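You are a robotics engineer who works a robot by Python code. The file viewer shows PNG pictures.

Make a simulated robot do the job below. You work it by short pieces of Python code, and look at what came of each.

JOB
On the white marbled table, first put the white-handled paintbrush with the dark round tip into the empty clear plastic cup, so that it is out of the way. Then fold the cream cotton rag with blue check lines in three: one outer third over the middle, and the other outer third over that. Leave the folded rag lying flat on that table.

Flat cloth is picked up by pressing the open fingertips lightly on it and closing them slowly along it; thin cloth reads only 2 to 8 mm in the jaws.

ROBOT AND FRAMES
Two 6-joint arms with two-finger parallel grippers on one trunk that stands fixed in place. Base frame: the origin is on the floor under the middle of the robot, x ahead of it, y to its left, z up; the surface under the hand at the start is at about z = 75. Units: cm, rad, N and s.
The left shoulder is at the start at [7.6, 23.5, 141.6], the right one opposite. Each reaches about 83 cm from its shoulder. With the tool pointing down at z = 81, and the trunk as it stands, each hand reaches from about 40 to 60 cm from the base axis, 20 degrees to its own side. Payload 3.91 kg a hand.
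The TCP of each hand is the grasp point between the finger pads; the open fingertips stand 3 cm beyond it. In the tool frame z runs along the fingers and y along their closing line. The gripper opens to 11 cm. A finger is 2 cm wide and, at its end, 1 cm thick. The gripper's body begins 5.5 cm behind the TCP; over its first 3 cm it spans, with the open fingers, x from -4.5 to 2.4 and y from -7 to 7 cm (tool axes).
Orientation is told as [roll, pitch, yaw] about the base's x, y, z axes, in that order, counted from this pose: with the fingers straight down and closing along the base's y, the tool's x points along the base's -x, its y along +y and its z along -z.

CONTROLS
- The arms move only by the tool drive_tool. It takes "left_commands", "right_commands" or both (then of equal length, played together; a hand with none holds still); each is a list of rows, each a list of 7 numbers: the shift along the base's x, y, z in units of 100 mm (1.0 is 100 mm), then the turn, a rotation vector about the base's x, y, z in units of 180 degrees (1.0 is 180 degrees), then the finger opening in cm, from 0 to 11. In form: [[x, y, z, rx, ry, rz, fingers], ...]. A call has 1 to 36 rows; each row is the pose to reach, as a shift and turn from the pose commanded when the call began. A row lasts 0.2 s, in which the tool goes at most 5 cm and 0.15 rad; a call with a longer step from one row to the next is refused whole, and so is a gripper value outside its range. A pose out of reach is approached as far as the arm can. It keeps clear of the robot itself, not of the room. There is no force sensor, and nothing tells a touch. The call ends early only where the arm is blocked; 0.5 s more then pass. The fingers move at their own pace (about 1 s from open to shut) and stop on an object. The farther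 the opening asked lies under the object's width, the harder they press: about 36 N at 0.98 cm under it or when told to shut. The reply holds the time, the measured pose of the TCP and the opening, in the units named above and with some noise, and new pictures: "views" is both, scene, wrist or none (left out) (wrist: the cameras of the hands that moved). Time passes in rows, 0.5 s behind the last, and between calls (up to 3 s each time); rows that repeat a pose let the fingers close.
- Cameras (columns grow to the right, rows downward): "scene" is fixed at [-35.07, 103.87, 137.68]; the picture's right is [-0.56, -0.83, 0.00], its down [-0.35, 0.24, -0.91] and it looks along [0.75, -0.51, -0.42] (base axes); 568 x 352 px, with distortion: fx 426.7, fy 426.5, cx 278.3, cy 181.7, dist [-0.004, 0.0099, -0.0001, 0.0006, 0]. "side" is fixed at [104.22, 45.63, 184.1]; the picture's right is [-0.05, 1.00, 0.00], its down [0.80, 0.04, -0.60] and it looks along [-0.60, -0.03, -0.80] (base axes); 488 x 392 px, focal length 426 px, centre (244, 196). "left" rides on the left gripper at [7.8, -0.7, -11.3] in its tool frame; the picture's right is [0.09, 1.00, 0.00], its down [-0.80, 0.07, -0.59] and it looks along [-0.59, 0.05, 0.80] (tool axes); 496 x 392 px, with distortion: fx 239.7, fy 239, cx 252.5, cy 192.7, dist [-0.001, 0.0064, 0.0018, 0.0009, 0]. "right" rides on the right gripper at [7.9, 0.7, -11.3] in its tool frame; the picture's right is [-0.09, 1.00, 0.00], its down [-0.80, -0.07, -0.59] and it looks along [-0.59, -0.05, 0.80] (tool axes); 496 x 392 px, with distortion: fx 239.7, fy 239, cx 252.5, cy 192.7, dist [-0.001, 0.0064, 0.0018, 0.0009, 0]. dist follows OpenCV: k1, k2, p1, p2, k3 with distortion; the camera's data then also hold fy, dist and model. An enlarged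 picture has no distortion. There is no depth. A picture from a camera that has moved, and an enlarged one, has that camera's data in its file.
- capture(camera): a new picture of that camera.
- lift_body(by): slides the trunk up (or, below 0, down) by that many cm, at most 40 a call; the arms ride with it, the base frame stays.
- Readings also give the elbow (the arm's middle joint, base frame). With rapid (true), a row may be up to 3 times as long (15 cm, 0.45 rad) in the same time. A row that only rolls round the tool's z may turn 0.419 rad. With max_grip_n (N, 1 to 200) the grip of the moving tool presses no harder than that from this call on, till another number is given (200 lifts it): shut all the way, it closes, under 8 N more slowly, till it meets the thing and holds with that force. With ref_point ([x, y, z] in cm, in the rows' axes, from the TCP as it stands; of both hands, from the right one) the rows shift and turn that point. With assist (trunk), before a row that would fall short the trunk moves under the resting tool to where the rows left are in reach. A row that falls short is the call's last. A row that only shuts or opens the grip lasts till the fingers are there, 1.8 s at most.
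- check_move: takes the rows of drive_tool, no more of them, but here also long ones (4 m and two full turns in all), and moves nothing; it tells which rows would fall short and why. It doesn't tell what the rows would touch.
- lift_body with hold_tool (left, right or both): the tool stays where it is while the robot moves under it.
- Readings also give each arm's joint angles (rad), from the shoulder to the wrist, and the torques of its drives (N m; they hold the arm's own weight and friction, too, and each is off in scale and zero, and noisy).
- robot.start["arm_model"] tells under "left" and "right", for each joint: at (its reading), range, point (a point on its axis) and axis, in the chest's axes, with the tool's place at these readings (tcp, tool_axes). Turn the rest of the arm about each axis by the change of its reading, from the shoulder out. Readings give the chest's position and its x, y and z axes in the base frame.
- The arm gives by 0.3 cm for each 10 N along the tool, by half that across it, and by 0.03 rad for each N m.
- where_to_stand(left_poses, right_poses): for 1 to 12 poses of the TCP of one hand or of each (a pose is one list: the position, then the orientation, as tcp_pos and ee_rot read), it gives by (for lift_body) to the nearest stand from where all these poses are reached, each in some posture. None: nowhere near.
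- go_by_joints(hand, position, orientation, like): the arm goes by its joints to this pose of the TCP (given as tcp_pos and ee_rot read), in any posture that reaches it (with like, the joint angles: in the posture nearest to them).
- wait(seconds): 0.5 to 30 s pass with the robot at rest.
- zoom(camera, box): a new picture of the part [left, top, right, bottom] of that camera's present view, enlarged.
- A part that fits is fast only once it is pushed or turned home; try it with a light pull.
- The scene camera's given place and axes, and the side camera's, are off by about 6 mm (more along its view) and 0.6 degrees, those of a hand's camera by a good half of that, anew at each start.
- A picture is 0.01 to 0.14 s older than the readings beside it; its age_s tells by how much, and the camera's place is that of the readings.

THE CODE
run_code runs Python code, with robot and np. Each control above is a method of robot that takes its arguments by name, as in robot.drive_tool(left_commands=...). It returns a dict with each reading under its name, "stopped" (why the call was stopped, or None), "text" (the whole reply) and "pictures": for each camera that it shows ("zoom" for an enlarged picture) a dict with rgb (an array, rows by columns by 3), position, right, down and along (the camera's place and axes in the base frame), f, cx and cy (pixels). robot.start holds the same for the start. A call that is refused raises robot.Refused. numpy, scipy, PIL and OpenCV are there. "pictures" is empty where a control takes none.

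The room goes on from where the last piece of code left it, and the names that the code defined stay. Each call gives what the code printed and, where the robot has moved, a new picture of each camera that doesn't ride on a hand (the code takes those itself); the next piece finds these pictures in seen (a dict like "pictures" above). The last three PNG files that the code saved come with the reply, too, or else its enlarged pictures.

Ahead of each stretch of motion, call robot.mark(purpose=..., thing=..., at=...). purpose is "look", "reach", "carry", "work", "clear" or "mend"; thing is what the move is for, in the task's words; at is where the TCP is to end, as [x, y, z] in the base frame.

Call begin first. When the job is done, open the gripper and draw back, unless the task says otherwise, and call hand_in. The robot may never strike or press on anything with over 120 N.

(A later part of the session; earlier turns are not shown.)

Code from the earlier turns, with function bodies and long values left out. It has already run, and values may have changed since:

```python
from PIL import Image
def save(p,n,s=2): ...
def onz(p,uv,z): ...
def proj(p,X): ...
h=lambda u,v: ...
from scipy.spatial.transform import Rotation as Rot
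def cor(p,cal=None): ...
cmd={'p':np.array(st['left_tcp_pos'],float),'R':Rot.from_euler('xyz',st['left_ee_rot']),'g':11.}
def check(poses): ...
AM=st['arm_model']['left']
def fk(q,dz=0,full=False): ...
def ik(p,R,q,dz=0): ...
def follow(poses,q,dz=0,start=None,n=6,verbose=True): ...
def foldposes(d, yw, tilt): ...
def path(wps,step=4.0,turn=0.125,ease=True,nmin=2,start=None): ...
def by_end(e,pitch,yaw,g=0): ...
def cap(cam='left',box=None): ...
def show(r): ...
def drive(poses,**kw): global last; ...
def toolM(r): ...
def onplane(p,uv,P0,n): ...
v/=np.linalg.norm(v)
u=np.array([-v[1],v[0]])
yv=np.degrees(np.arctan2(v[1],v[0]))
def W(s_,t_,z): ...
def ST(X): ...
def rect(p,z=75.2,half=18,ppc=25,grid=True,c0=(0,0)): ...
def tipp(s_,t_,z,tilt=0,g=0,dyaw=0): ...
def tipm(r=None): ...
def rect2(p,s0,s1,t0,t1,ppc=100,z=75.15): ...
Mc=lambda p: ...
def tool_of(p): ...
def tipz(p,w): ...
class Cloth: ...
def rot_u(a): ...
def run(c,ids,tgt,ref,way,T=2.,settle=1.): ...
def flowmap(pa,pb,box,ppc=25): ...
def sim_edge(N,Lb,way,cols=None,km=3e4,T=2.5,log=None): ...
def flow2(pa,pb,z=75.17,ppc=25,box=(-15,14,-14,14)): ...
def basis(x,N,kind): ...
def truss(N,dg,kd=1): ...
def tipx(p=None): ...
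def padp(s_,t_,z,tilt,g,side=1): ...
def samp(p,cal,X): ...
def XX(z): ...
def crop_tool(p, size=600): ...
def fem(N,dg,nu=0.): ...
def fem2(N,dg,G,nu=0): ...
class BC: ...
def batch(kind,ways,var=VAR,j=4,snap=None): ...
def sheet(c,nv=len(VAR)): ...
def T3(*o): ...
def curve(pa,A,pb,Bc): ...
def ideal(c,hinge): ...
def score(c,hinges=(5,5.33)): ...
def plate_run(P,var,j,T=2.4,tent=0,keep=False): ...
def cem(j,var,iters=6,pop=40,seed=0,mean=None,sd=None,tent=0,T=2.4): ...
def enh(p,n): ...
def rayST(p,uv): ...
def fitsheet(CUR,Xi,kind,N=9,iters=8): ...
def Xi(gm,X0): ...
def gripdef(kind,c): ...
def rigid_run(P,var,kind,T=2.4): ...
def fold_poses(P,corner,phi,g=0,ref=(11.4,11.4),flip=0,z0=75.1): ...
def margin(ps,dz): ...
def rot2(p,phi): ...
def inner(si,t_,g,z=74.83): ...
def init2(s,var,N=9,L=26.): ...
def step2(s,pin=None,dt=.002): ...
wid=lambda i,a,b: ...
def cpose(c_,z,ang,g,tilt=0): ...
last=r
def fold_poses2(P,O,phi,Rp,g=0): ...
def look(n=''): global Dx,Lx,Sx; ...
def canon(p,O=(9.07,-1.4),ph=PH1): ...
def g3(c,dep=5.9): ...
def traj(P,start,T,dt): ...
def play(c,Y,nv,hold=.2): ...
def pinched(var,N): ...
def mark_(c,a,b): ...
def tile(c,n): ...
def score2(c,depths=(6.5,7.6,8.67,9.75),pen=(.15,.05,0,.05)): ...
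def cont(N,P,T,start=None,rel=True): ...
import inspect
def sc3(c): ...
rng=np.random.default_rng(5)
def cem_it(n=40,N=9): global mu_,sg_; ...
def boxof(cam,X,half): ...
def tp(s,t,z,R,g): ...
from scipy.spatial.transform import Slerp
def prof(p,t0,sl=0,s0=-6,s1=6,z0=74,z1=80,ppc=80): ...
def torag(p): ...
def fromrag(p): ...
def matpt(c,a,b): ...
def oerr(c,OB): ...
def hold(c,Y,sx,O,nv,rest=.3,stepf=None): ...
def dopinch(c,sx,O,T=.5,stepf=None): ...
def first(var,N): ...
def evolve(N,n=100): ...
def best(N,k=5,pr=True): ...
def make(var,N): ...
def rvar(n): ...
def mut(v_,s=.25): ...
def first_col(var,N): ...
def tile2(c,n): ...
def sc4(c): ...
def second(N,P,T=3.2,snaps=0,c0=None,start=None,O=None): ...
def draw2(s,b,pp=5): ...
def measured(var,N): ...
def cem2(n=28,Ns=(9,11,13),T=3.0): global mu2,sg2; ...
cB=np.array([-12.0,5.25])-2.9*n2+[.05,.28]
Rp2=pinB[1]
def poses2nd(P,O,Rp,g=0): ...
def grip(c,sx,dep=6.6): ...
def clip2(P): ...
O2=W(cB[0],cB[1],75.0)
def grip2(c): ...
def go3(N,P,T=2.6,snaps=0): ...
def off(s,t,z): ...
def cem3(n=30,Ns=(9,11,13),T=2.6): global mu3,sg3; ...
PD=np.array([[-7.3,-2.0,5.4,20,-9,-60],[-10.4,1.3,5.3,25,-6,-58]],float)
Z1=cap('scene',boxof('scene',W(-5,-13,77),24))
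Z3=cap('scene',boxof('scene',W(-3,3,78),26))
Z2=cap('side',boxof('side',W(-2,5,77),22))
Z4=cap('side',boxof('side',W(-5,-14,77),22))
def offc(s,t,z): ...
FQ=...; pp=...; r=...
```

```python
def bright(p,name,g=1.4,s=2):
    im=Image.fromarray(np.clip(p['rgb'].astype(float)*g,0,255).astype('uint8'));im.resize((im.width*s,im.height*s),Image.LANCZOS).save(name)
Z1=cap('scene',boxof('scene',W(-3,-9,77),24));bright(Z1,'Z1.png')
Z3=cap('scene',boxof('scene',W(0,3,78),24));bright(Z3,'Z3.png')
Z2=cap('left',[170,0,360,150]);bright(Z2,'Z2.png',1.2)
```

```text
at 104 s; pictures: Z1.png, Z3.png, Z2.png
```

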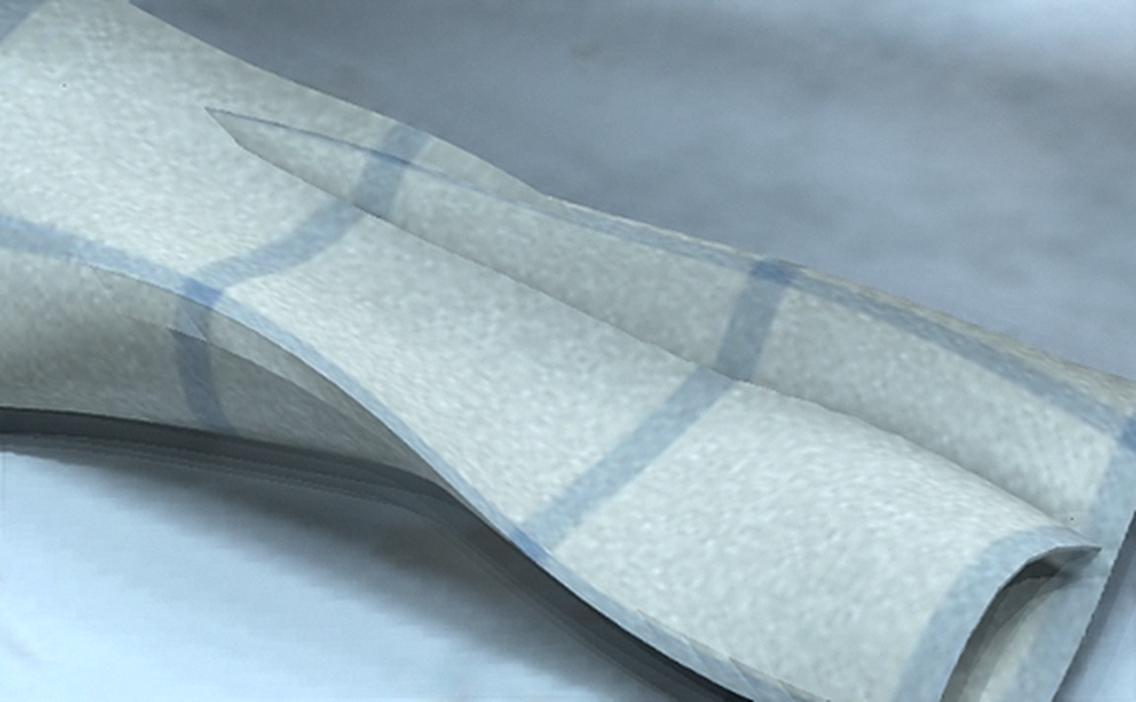

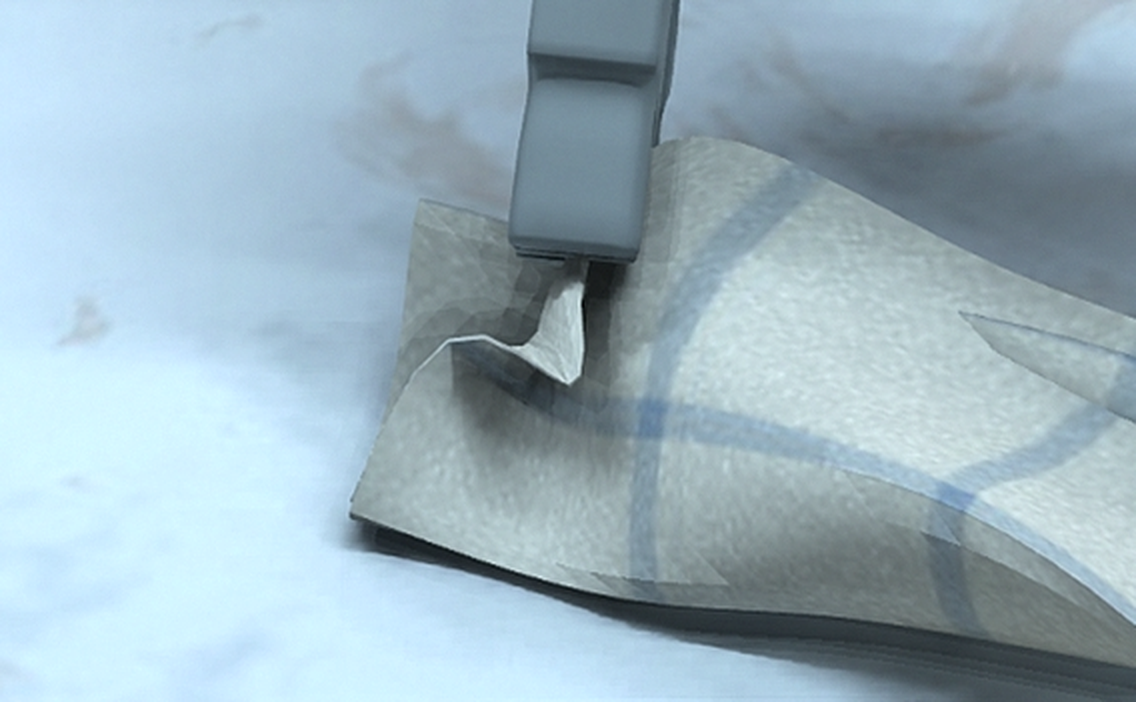

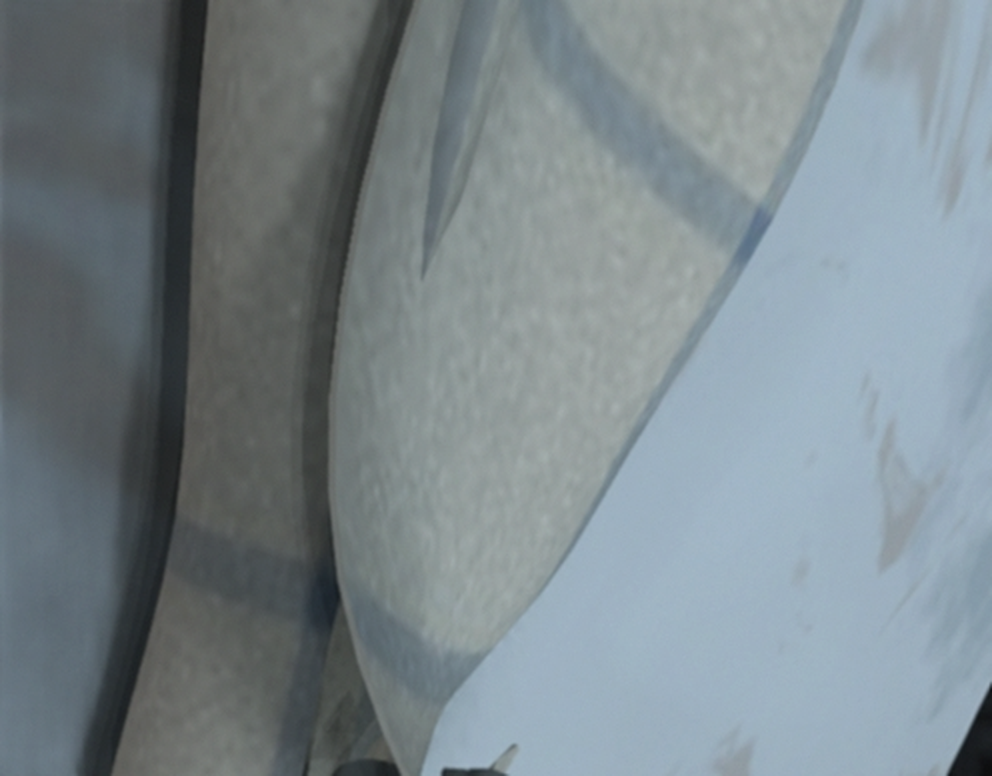

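```python
for j in robot.start['arm_model']['left']['joints'] if 'joints' in robot.start['arm_model']['left'] else []: print(j['range'])
print(robot.start['arm_model']['left'].keys())
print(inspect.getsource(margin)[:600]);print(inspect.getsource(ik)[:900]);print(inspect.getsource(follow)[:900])
def apose(s,t,z,g,tilt=45,roll=0,phi=-15,yaw=90):
    """hand leaning toward the robot (-e2), closing in the e2-z plane; roll>0 lifts the +e1 side"""
    F=Rot.from_euler('z',yv+phi,degrees=True)
    R=F*Rot.from_euler('y',-roll,degrees=True)*Rot.from_euler('x',tilt,degrees=True)*Rot.from_euler('z',yaw+90,degrees=True)
    return (W(s,t,z)-R.apply([0,0,-3]),R,g)
for yaw in (90,-90):
  for tl in (45,35):
    ps=[apose(-6.5,-15.5,77,2.5,tl,0,yaw=yaw),apose(-3.5,-16,79.5,0,tl,15,yaw=yaw),apose(-7,-19,79,2.5,tl,0,yaw=yaw)]
    print(yaw,tl,ps[0][1].as_euler('xyz',degrees=True).round(1),(ps[0][1].apply([0,0,1])[:2]@np.array([v,u]).T).round(2))
    print(robot.where_to_stand(left_poses=[list(map(float,np.r_[p[0],p[1].as_euler('xyz')])) for p in ps])['text'])
```

```text
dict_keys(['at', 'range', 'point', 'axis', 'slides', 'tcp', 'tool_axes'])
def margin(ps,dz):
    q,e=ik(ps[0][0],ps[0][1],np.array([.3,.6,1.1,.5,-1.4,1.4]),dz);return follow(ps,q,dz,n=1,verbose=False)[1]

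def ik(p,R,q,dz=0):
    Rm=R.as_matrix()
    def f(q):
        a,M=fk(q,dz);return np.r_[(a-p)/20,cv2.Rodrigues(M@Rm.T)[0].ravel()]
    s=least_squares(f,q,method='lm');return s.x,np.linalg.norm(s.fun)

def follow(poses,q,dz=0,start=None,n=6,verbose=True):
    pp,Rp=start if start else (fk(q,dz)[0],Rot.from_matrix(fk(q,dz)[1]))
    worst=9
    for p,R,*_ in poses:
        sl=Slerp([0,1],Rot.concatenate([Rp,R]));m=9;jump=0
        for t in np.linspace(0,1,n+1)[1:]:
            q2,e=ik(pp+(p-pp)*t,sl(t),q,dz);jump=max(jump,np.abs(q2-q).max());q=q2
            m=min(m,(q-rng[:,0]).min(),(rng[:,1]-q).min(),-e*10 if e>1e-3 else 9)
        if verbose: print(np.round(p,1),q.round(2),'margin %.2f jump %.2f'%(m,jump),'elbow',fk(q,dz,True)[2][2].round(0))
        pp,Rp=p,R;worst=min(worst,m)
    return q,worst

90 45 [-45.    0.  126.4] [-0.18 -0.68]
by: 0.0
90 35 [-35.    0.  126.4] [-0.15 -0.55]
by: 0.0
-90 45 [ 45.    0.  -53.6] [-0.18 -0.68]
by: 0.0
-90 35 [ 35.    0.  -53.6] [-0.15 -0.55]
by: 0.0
at 104 s; pictures: scene, side
```

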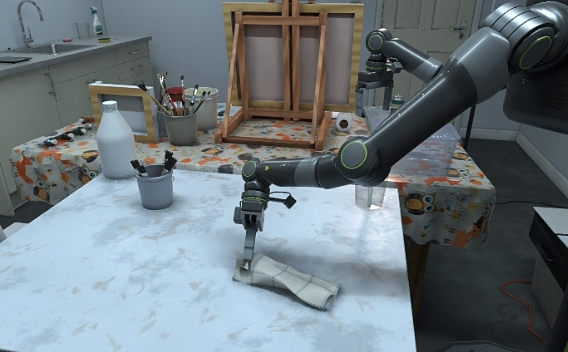

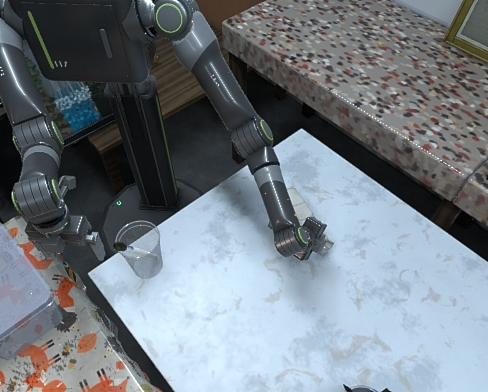

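```python
rgen=rng
R0=cmd['R'];hovA=apose(-7.0,-19.5,81.0,2.6,38,0,yaw=90)
sl=Slerp([0,1],Rot.concatenate([R0,hovA[1]]))
wps=[tp(4.9,5.8,79.7,sl(.03),2.2),tp(5.2,4.0,83.0,sl(.2),2.6),tp(0,-7,85.0,sl(.6),2.6),hovA]
pp=[(cmd['p'],R0,2.0)]+path(wps,step=3.5,turn=.14,start=(cmd['p'],R0,2.0))
print(len(pp),[ST(p[0]+p[1].apply([0,0,-3])).round(1).tolist() for p in pp])
r=check(pp)
if 'every row is in reach' in r['text']:
    robot.mark(purpose="clear",thing="cream cotton rag, let go of the second flap",at=[float(x) for x in hovA[0].round(1)])
    drive(pp);look()
```

```text
16 [[2.1, 4.5, 78.7], [3.7, 5.4, 79.1], [5.1, 5.3, 80.8], [5.2, 4.6, 82.4], [5.2, 3.6, 83.2], [4.6, 2.0, 83.8], [3.7, -0.1, 84.3], [2.4, -2.4, 84.7], [1.1, -4.9, 84.9], [-0.1, -7.2, 85.0], [-1.3, -9.4, 84.8], [-2.5, -11.7, 84.3], [-3.8, -14.1, 83.5], [-5.2, -16.5, 82.5], [-6.5, -18.6, 81.5], [-7.0, -19.5, 81.0]]
every row is in reach
stopped None t 107.6 tcp [14.58, 50.07, 83.69] rot [-37.8   0.  126.3] w 2.63 
 cmd [14.79 50.19 83.36] [-38.    0.  126.4] q [-1.004, 0.766, 0.0, 2.059, -0.202, -0.613, 2.915] tq [-9.55, 6.85, -0.89, 4.29, -0.14, 0.21, -0.07] chest [0.31, 0.27, 128.96]
[ -6.98 -19.47  81.35]
at 108 s; pictures: scene, side, Sa.png, Da.png, La.png
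```

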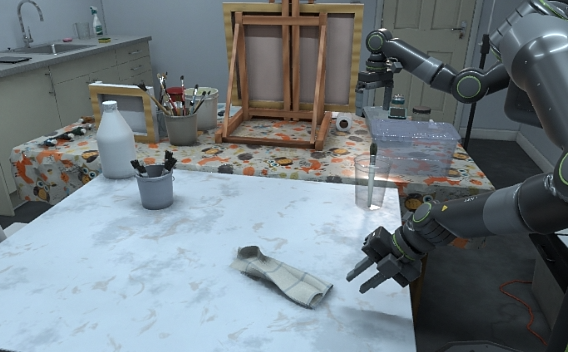

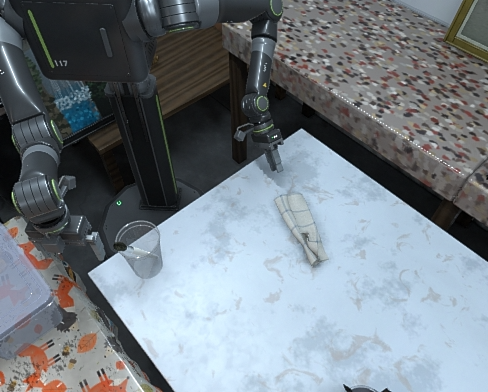

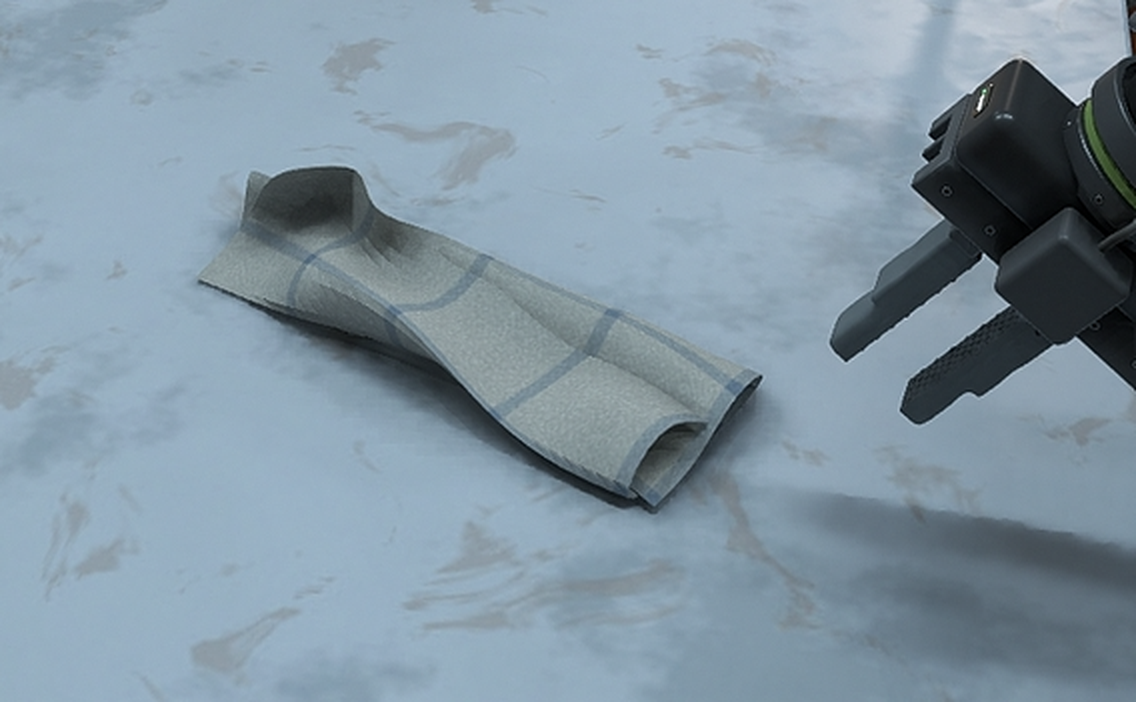

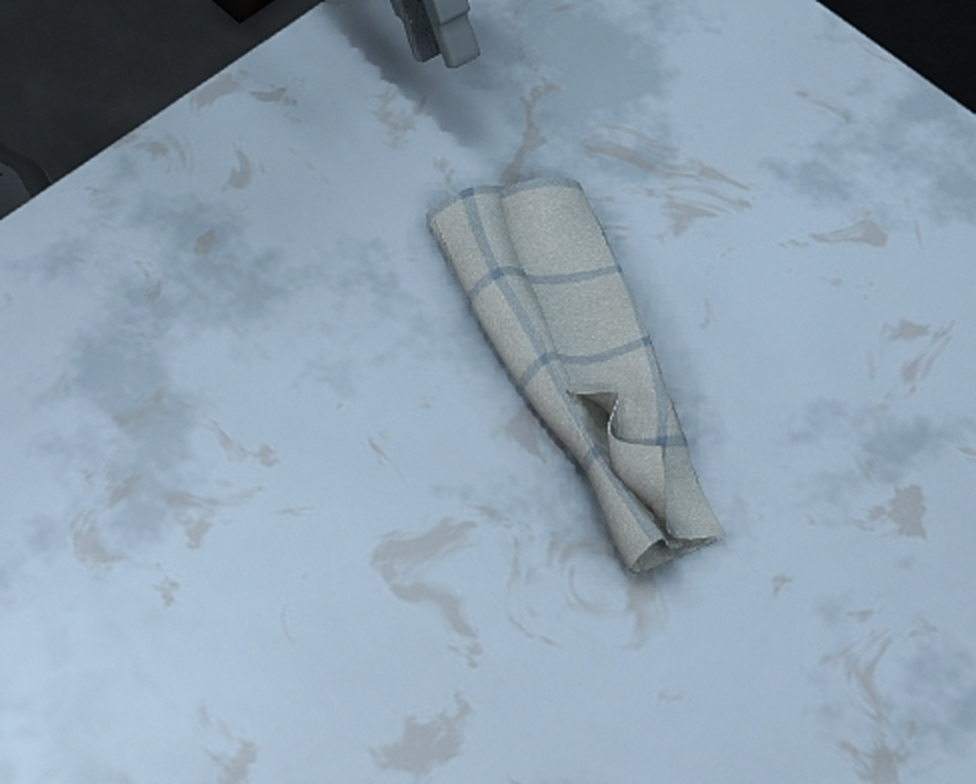

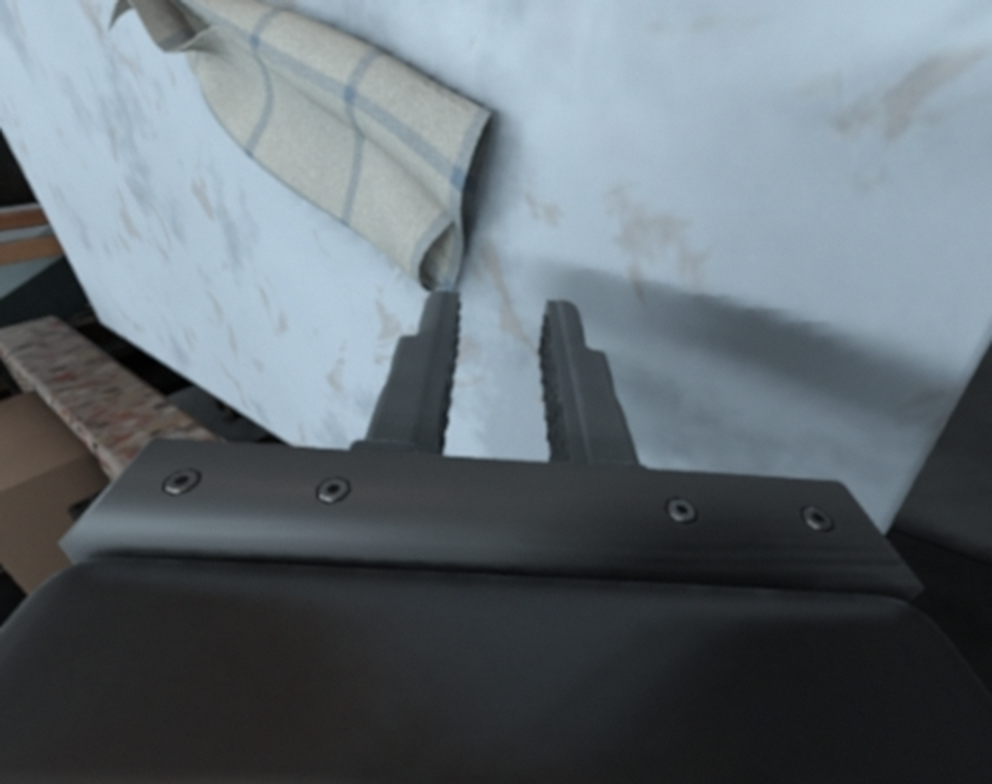

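```python
Z3=cap('scene',boxof('scene',W(5,4,78),22));bright(Z3,'Z3.png',1.6)
Z2=cap('side',boxof('side',W(6,3,77.5),24));bright(Z2,'Z2.png',1.4)
Z1=cap('left',[30,0,170,110]);bright(Z1,'Z1.png',1.2)
```

```text
at 108 s; pictures: Z3.png, Z2.png, Z1.png
```

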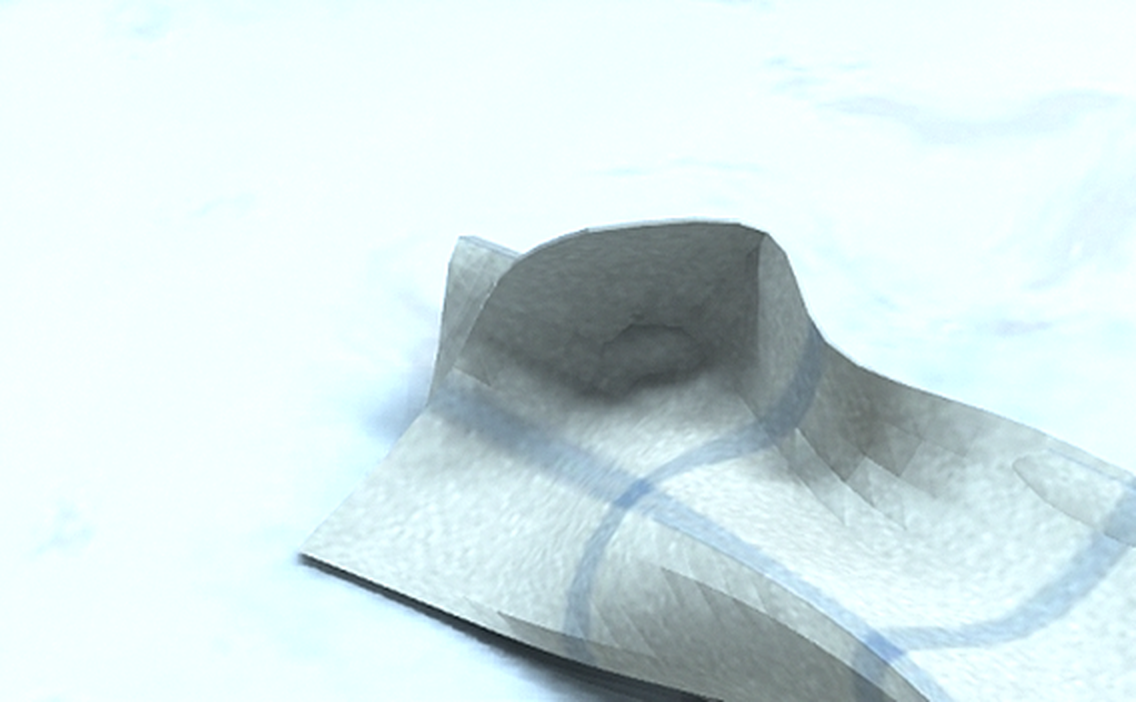

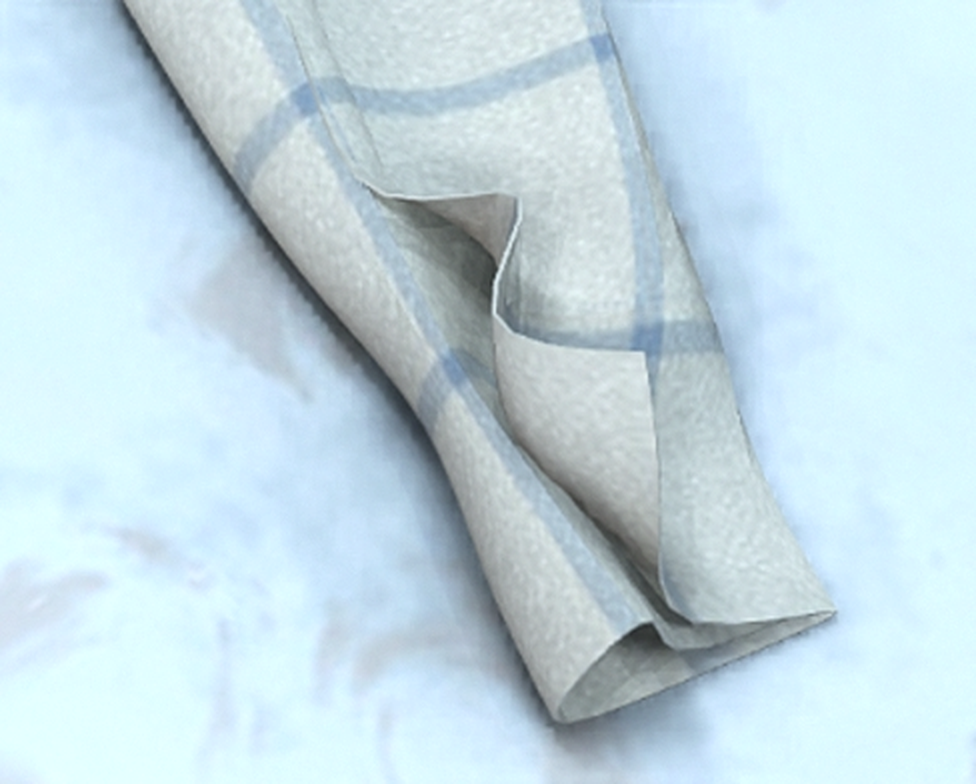

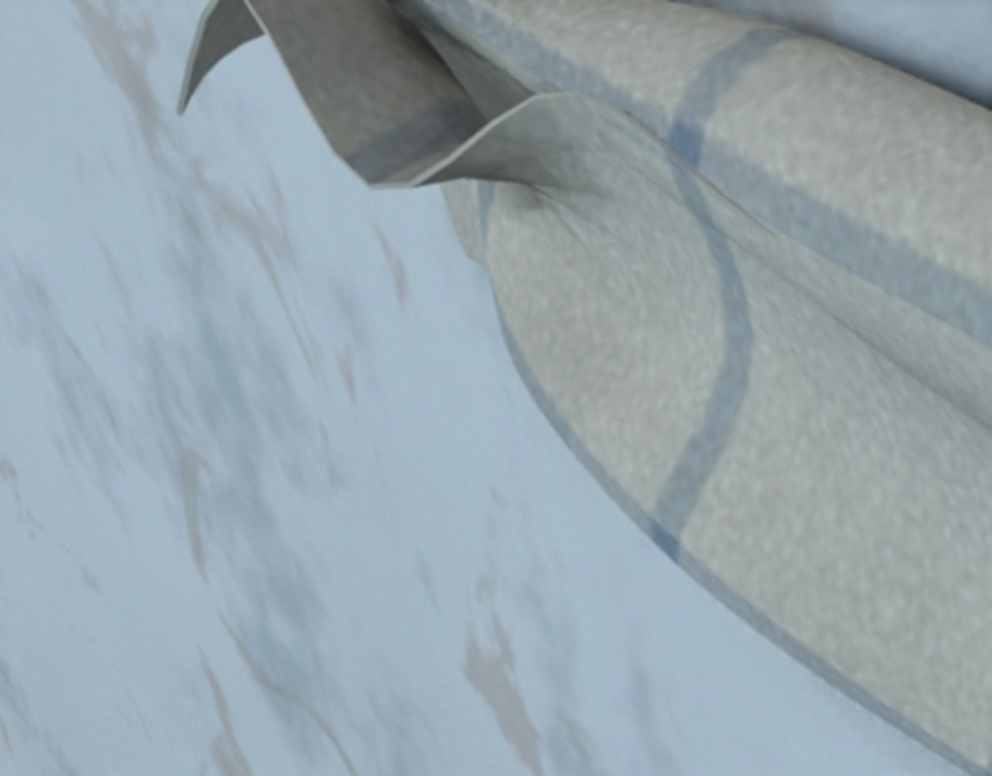

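```python
def pj(p,X): return ((proj(cor(p),W(*X))+.5)*2-.5).round(0)
Q={}
for k,o in {'B':((Z2,(645,352)),(Z1,(180,113))),'hem b3':((Z2,(518,205)),(Z1,(368,185))),'hem bend':((Z2,(497,310)),(Z1,(235,-8))),'hem 3/4':((Z2,(385,193)),(Z1,(555,95))),
 'x(.2375,b3)':((Z2,(650,338)),(Z3,(636,495))),'x(.2375,b2)':((Z2,(602,47)),(Z3,(880,648))),'x(.2375,1)':((Z2,(678,612)),(Z3,(432,400))),'fold2 far':((Z2,(836,612)),(Z3,(300,553))),
 'x(.7375,1)':((Z2,(622,630)),(Z3,(465,238))),'x(.7375,b2)':((Z2,(307,100)),(Z1,(686,138))),
 'x(.7375,b1)':((Dx,(496,275)),(Lx,(351,94))),'x(.7375,0)':((Dx,(468,193)),(Lx,(458,180)),(Sx,(735,386))),'fold1 near':((Dx,(427,218)),(Lx,(491,113)),(Sx,(762,376))),
 'A':((Dx,(499,187)),(Sx,(706,425)),(Lx,(455,222))),'x(.2375,0)':((Dx,(582,188)),(Sx,(625,490)),(Lx,(428,287))),'D':((Sx,(655,508)),(Lx,(450,290))),
 'x(.2375,b1)':((Dx,(620,268)),(Sx,(501,414)),(Lx,(346,220))),'hem b1':((Dx,(526,278)),(Sx,(588,352))),'arch top':((Dx,(538,180)),(Sx,(668,425))) }.items():
    Q[k],e=T3(*o);print(k,Q[k],e,'Z3',pj(Z3,Q[k]))
print('fold1 far',ST(onz(cor(Z2),h(560,722),76.0)),'x(.7375,b3)',ST(onz(cor(Z2),h(452,368),77.7)))
Image.fromarray(rect(Dx,77,16,28,c0=(1,-3))).save('R1.png')
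```

```text
B [ 5.57  4.97 80.83] [0.13, 0.13] Z3 [590. 215.]
hem b3 [ 4.09  1.23 80.11] [0.07, 0.07] Z3 [824. 325.]
hem bend [ 6.45  2.37 80.49] [0.14, 0.14] Z3 [769. 211.]
hem 3/4 [ 4.64 -1.32 78.39] [0.19, 0.19] Z3 [998. 409.]
x(.2375,b3) [ 3.19  4.01 77.48] [0.03, 0.03] Z3 [634. 495.]
x(.2375,b2) [-1.05 -0.23 78.16] [0.01, 0.01] Z3 [881. 648.]
x(.2375,1) [ 6.9   7.68 76.39] [0.11, 0.11] Z3 [439. 399.]
fold2 far [ 4.35  9.45 75.2 ] [0.02, 0.02] Z3 [299. 553.]
x(.7375,1) [ 8.82  7.48 78.13] [0.07, 0.07] Z3 [469. 237.]
x(.7375,b2) [ 3.73 -3.76 78.05] [0.15, 0.15] Z3 [1154.  472.]
x(.7375,b1) [ 0.75 -9.47 77.63] [0.1, 0.1] Z3 [1529.  639.]
x(.7375,0) [ -3.13 -14.57  77.05] [0.1, 0.12, 0.08] Z3 [1884.  864.]
fold1 near [ -0.85 -15.77  75.85] [0.12, 0.13, 0.1] Z3 [1962.  835.]
A [ -4.96 -13.54  76.54] [0.18, 0.15, 0.18] Z3 [1809.  975.]
x(.2375,0) [ -8.48 -10.2   75.95] [0.21, 0.14, 0.26] Z3 [1557. 1167.]
D [ -8.58 -11.36  75.27] [0.2, 0.2] Z3 [1642. 1217.]
x(.2375,b1) [-4.93 -4.97 76.4 ] [0.29, 0.17, 0.3] Z3 [1188.  943.]
hem b1 [-0.98 -8.46 76.57] [0.03, 0.03] Z3 [1452.  769.]
arch top [ -6.45 -11.9   77.48] [0.01, 0.01] Z3 [1691.  984.]
fold1 far [ 9.968  7.207 76.   ] x(.7375,b3) [ 6.266  1.76  77.7  ]
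at 108 s; pictures: R1.png
```

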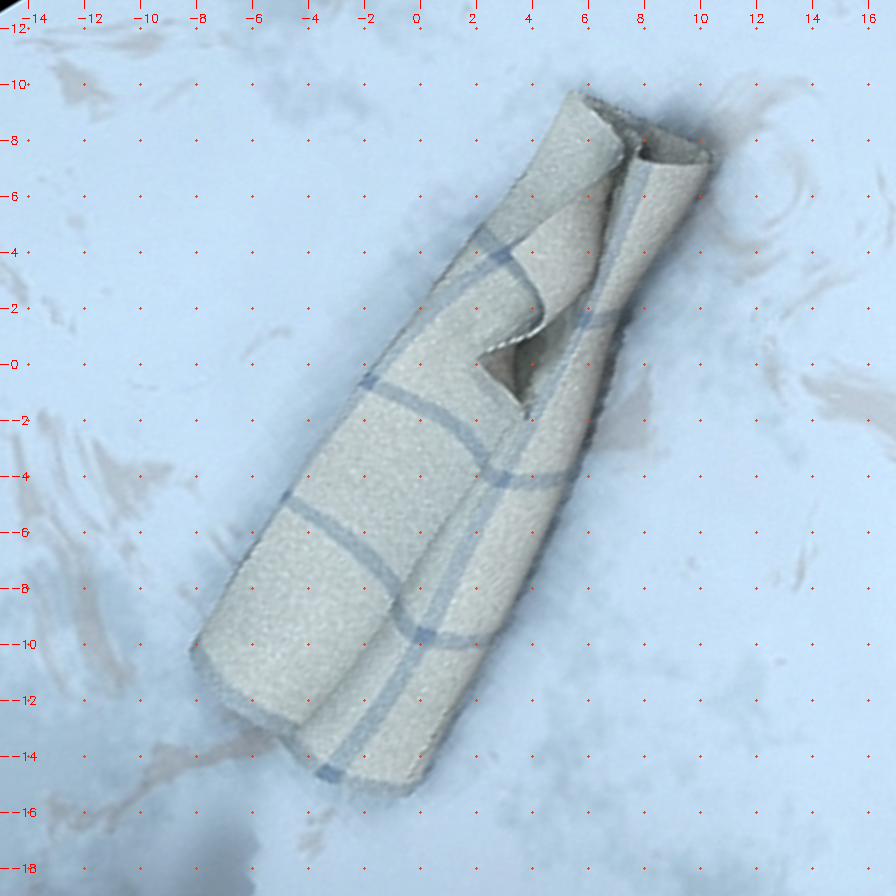

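```python
LC=np.array([0.9,-2.8]);LPH=-29.
def LP(p,q,z): return np.r_[LC+rot2([p,q],LPH),z+75.2]
def PL(X): return np.r_[rot2(np.array(X[:2])-LC,-LPH),X[2]-75.2].round(2)
OFFS=np.array([0.0,0.1,-0.3])   # commanded minus measured, in s,t,z
def spose(p,q,z,g,tilt=50,roll=0,low=True):
    """(p,q,z): front edge of the lower pad (low) or the tips' centre"""
    c=np.array([0,np.cos(np.radians(tilt)),np.sin(np.radians(tilt))])*(g/2 if low else 0)
    X=LP(p,q+c[1],z+c[2])+OFFS;return apose(*X,g,tilt,roll,phi=LPH)
def lowpad(pic,tilt=50):
    return PL(tipx(pic))-np.array([0,np.cos(np.radians(tilt)),np.sin(np.radians(tilt))])*last['left_gripper_width']/2 if 'left_gripper_width' in last else PL(tipx(pic))
print([k for k in last if k.startswith('left')]);print(robot.start['arm_model']['left']['range'])
pre=spose(-2.0,-13.2,1.25,2.6);ins=spose(-2.0,-10.6,1.15,2.6)
seq=[pre,ins,spose(-1.8,-10.2,5,0,low=False),spose(1,-10.6,5,0,roll=15,low=False),spose(2.4,-10.8,3.2,0,roll=0,low=False),spose(2.4,-14,4,2.4,low=False)]
r=check(seq)
pp=path([pre],step=2.2,turn=.12)
if 'every row is in reach' in r['text']:
    robot.mark(purpose="mend",thing="cream cotton rag, near corner of the top flap that fell short",at=[float(x) for x in ins[0].round(1)])
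    drive(pp);look();print(PL(tipx(Lx)))
```

```text
['left_tcp_pos', 'left_ee_rot', 'left_gripper_width', 'left_joint angles', 'left_joint torques', 'left_elbow', "left joints allow a turn about the tool's z of"]
[[-1.15192, 2.96706], [-0.40143, 2.56563], [0.0, 0.0], [0.03491, 2.51327], [-2.86234, 2.86234], [-2.00713, 2.00713], [-3.00197, 3.00197]]
left hand would fall short: row 1, 2, 3, 4, 5 (row 1: joint 6 at its end (1 is at the shoulder); short by 2.7 cm and 0.122 rad; another posture of the arm reaches the last pose; with assist the robot looks for a place from which the rows are in reach)
at 108 s; pictures: scene, side
```

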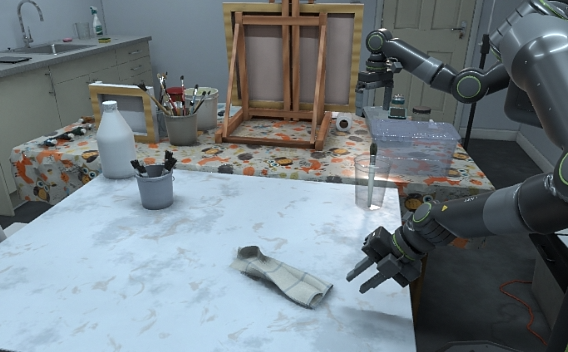

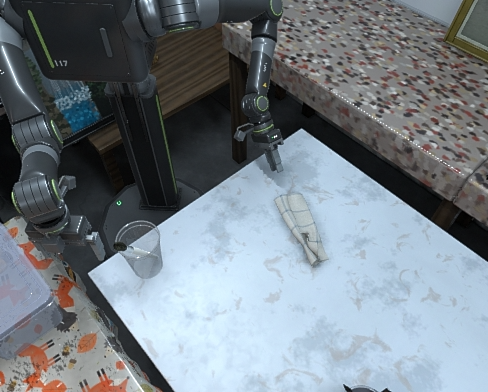

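```python
JR=np.array(robot.start['arm_model']['left']['range'])[[0,1,3,4,5,6]];rng=JR
q0=np.array(last['left_joint angles'])[[0,1,3,4,5,6]]
print(fk(q0,-12.5)[0],cmd['p'])
def spose(p,q,z,g,tilt=50,roll=0,low=True,az=0,yaw=90):
    F=Rot.from_euler('z',az,degrees=True)*Rot.from_euler('y',-roll,degrees=True)
    c=F.apply([0,np.cos(np.radians(tilt)),np.sin(np.radians(tilt))])*(g/2 if low else 0)
    X=LP(p+c[0],q+c[1],z+c[2])+OFFS;return apose(*X,g,tilt,roll,phi=LPH+az,yaw=yaw)
def seqA(tl,az,yaw,r0=0,r1=12): return [spose(-2.0,-13.2,1.25,2.6,tl,r0,az=az,yaw=yaw),spose(-2.0,-10.6,1.15,2.6,tl,r0,az=az,yaw=yaw),spose(-1.8,-10.2,5,0,tl,r0,low=False,az=az,yaw=yaw),spose(1,-10.6,5,0,tl,r1,low=False,az=az,yaw=yaw),spose(2.4,-10.8,3.2,0,tl,r0,low=False,az=az,yaw=yaw),spose(2.4,-14,4,2.4,tl,r0,low=False,az=az,yaw=yaw)]
for dz in (-12.5,-6,0):
  for tl in (50,42):
    for az in (0,15,-15):
        qs,_=ik(cmd['p'],cmd['R'],q0,dz);S=seqA(tl,az,90);q1,m1=follow(S[:2],qs,dz,verbose=False);q2,m2=follow(S[2:],q1,dz,verbose=False)
        print(dz,tl,az,q1.round(2),round(m1,2),q2.round(2),round(m2,2))
```

```text
[ 31.623  43.655 104.309] [14.792 50.193 83.364]
-12.5 50 0 [-1.51 -0.07  1.43 -2.38  0.59  5.56] -2.8 [-1.62 -0.15  1.63 -2.29  0.49  5.38] -3.16
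-12.5 50 15 [-1.48 -0.15  1.52 -2.14  0.3   5.4 ] -2.48 [-1.58 -0.26  1.71 -2.18  0.21  5.31] -2.63
-12.5 50 -15 [-1.5  -0.    1.31 -4.94  0.58  8.01] -5.01 [-1.63 -0.05  1.53 -4.17  0.68  7.19] -5.31
-12.5 42 0 [-1.5   0.    1.48 -1.53  0.49  4.79] -2.17 [-1.62 -0.07  1.69 -1.75  0.38  4.93] -2.0
-12.5 42 15 [-1.47 -0.06  1.56 -1.75  0.23  5.12] -2.19 [-1.57 -0.17  1.76 -1.85  0.12  5.11] -2.32
-12.5 42 -15 [-1.5   0.06  1.38 -0.04  0.61  3.17] -2.14 [-1.63  0.02  1.6  -1.18  0.61  4.27] -1.26
-6 50 0 [-1.37 -0.2   1.17 -3.77  0.67  6.81] -3.89 [-1.49 -0.28  1.38 -2.73  0.62  5.69] -4.99
-6 50 15 [-1.36 -0.27  1.26 -2.4   0.45  5.54] -2.65 [-1.47 -0.37  1.46 -2.39  0.36  5.42] -2.73
-6 50 -15 [-1.35 -0.14  1.04 -1.99  1.04  4.91] -2.02 [-1.49 -0.2   1.28 -1.91  0.92  4.78] -2.24
-6 42 0 [-1.37 -0.15  1.23 -1.2   0.6   4.3 ] -2.0 [-1.49 -0.22  1.46 -1.66  0.51  4.69] -1.69
-6 42 15 [-1.35 -0.21  1.31 -1.81  0.38  5.03] -2.1 [-1.47 -0.31  1.53 -1.93  0.27  5.05] -2.09
-6 42 -15 [-1.35 -0.1   1.12  0.4   0.52  2.55] -1.95 [-1.49 -0.15  1.37 -0.23  0.61  3.15] -0.34
0 50 0 [-1.22 -0.3   0.85 -4.61  0.52  7.55] -4.55 [-1.37 -0.37  1.11 -4.06  0.61  6.94] -5.07
0 50 15 [-1.23 -0.36  0.96 -3.09  0.54  6.15] -3.26 [-1.35 -0.45  1.19 -2.81  0.46  5.78] -3.51
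0 50 -15 [-1.18 -0.24  0.7  -1.97  1.22  4.76] -2.03 [-1.34 -0.29  1.   -1.93  1.06  4.7 ] -2.11
0 42 0 [-1.23 -0.25  0.94  0.31  0.67  2.67] -1.96 [-1.37 -0.32  1.2  -1.56  0.65  4.49] -1.48
0 42 15 [-1.23 -0.31  1.03 -2.    0.54  5.12] -2.25 [-1.36 -0.39  1.27 -2.08  0.41  5.12] -2.12
0 42 -15 [-1.2  -0.21  0.82  0.72  0.41  2.09] -1.88 [-1.36 -0.26  1.11  0.46  0.55  2.33] -0.21
at 108 s; pictures: none, as the robot has not moved
```

```python
q0=np.array(AM['at'])[[0,1,3,4,5,6]];qn=np.array(last['left_joint angles'])[[0,1,3,4,5,6]]
print(fk(qn,-12.5)[0],cmd['p'])
for dz in (-12.5,-6,-18):
  for tl in (50,42):
    for az in (0,15,-15):
        qs,_=ik(cmd['p'],cmd['R'],qn,dz);S=seqA(tl,az,90);q1,m1=follow(S[:2],qs,dz,verbose=False);q2,m2=follow(S[2:],q1,dz,verbose=False)
        print(dz,tl,az,q1.round(2),round(m1,2),q2.round(2),round(m2,2))
```

```text
[14.218 49.904 83.862] [14.792 50.193 83.364]
-12.5 50 0 [-0.76  0.76  1.61 -0.74 -0.15  3.26] -0.51 [-0.88  0.68  1.81 -0.65 -0.25  3.08] -0.87
-12.5 50 15 [-0.73  0.68  1.7  -0.51 -0.44  3.11] -0.19 [-0.83  0.57  1.89 -0.55 -0.53  3.02] -0.34
-12.5 50 -15 [-0.76  0.83  1.49 -3.3  -0.16  5.72] -2.72 [-0.88  0.78  1.71 -2.53 -0.06  4.9 ] -3.02
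-12.5 42 0 [-0.76  0.83  1.66  0.11 -0.25  2.49] 0.13 [-0.87  0.76  1.87 -0.11 -0.36  2.64] 0.28
-12.5 42 15 [-0.72  0.76  1.74 -0.11 -0.51  2.83] 0.11 [-0.82  0.66  1.94 -0.22 -0.63  2.82] -0.03
-12.5 42 -15 [-0.76  0.89  1.56  1.6  -0.13  0.88] 0.15 [-0.89  0.85  1.78  0.46 -0.13  1.97] 0.27
-6 50 0 [-0.62  0.62  1.35 -2.13 -0.07  4.52] -1.59 [-0.75  0.55  1.57 -1.09 -0.12  3.4 ] -2.7
-6 50 15 [-0.61  0.56  1.44 -0.76 -0.29  3.25] -0.36 [-0.72  0.46  1.64 -0.75 -0.38  3.13] -0.44
-6 50 -15 [-0.6   0.69  1.22 -0.35  0.3   2.62] 0.27 [-0.74  0.63  1.46 -0.27  0.17  2.49] 0.05
-6 42 0 [-0.62  0.68  1.41  0.43 -0.14  2.01] 0.3 [-0.75  0.6   1.64 -0.02 -0.24  2.4 ] 0.41
-6 42 15 [-0.61  0.62  1.49 -0.17 -0.36  2.74] 0.19 [-0.72  0.52  1.71 -0.29 -0.48  2.76] 0.2
-6 42 -15 [-0.61  0.73  1.31  2.04 -0.22  0.26] 0.31 [-0.75  0.68  1.55  1.41 -0.13  0.86] 0.41
-18 50 0 [-0.89  0.92  1.8  -0.66 -0.27  3.33] -0.47 [-0.99  0.84  2.   -0.62 -0.38  3.19] -0.86
-18 50 15 [-0.84  0.83  1.89 -0.43 -0.56  3.17] -0.24 [-0.92  0.71  2.08 -0.47 -0.66  3.07] -0.47
-18 50 -15 [-0.89  0.99  1.68 -2.33 -0.11  4.9 ] -1.9 [-1.02  0.95  1.89 -1.35 -0.15  3.86] -2.43
-18 42 0 [-0.88  1.01  1.84 -0.1  -0.33  2.88] -0.14 [-0.99  0.95  2.05 -0.23 -0.46  2.94] -0.51
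-18 42 15 [-0.83  0.94  1.92 -0.11 -0.61  3.  ] -0.14 [-0.92  0.83  2.12 -0.2  -0.74  2.97] -0.34
-18 42 -15 [-0.9   1.07  1.73  0.51 -0.06  2.14] -0.14 [-1.02  1.05  1.95 -3.47  0.19  6.08] -3.08
at 108 s; pictures: none, as the robot has not moved
```

```python
for tl,az in ((44,0),(43,0),(42,0)):
    S=seqA(tl,az,90,r1=8);pre=spose(-2.0,-13.0,1.2,2.8,tl,az=az);pp=path([pre],step=2.2,turn=.1)
    r=check(pp+S[1:])
    if 'every row is in reach' in r['text']:
        TL=tl;print(tl)
        robot.mark(purpose="mend",thing="cream cotton rag, near corner of the top flap that fell short",at=[float(x) for x in S[1][0].round(1)])
        drive(pp);look();print(PL(tipx(Lx)),PL(ST(pre[0]+pre[1].apply([0,0,-3]))));break
```

```text
every row is in reach
44
stopped None t 109.3 tcp [18.96, 55.79, 79.47] rot [-43.9  -0.1 112.2] w 3.27 
 cmd [19.16 55.97 79.23] [-44.   -0.  112.4] q [-0.84, 0.806, 0.0, 1.709, -0.248, -0.209, 2.819] tq [-9.0, 9.81, -0.89, 3.67, -0.05, 0.3, -0.06] chest [0.33, 0.29, 128.96]
[ -6.38 -12.14  77.47]
[ -1.84 -11.7    2.27] [ -2.05 -11.91   1.87]
at 109 s; pictures: scene, side, Sa.png, Da.png, La.png
```

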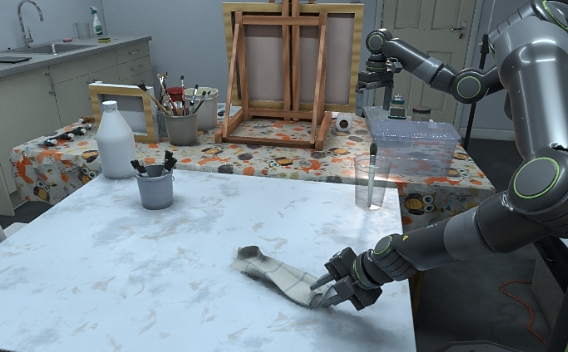

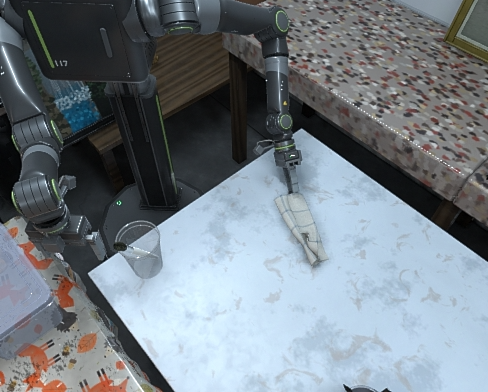

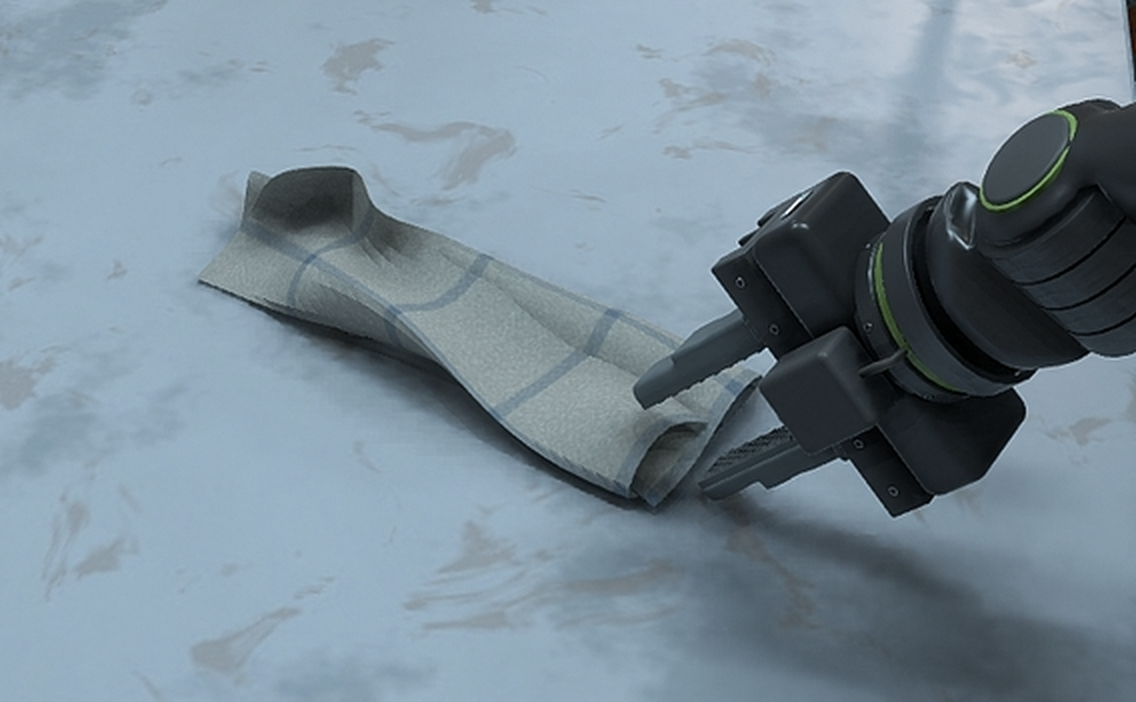

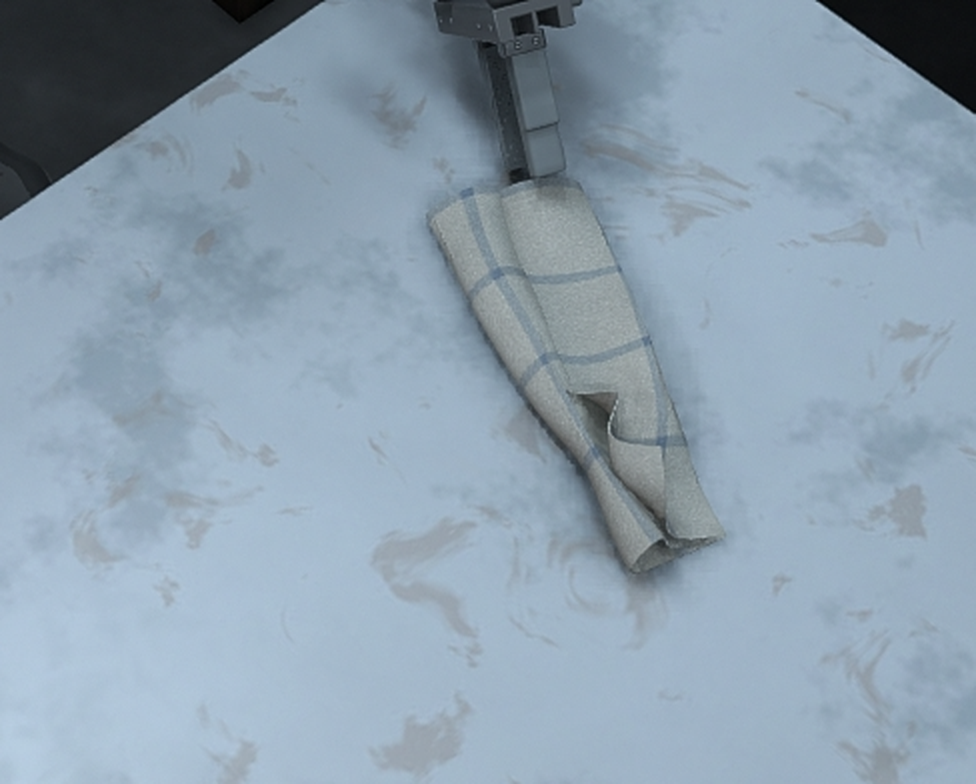

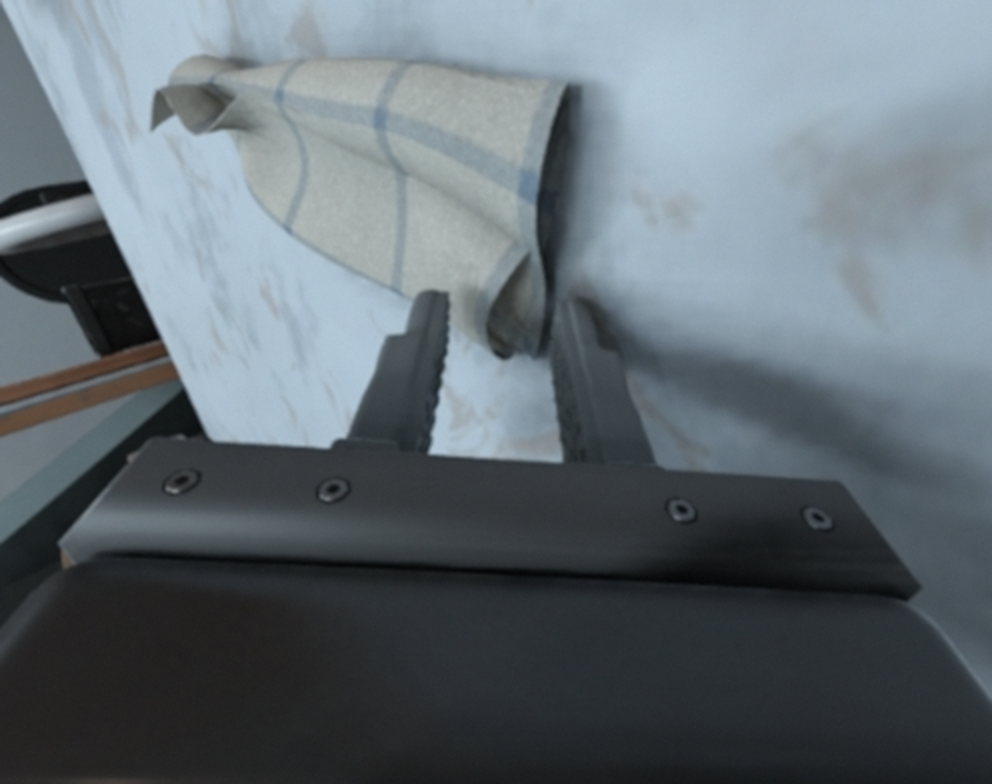

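```python
Z1=cap('left',[205,95,325,190]);bright(Z1,'Z1.png',1.5)
Z3=cap('scene',boxof('scene',W(*LP(-1.5,-12,1.3)),15));bright(Z3,'Z3.png',1.7)
Z2=cap('side',boxof('side',W(*LP(-1,-11.5,1.3)),14));bright(Z2,'Z2.png',1.4)
print(PL(tipx(Z1)) if False else '', [ (k,Z1[k]) for k in Z1 if k not in('rgb',)][:12])
```

```text
[('position', array([15.39, 45.88, 88.14])), ('right', array([-0.631, -0.351, -0.692])), ('down', array([-0.731,  0.567,  0.38 ])), ('along', array([ 0.259,  0.746, -0.614])), ('f', 973.0), ('cx', 197.4), ('cy', 398.8), ('age_s', 0.036), ('cam', 'left')]
at 109 s; pictures: Z1.png, Z3.png, Z2.png
```

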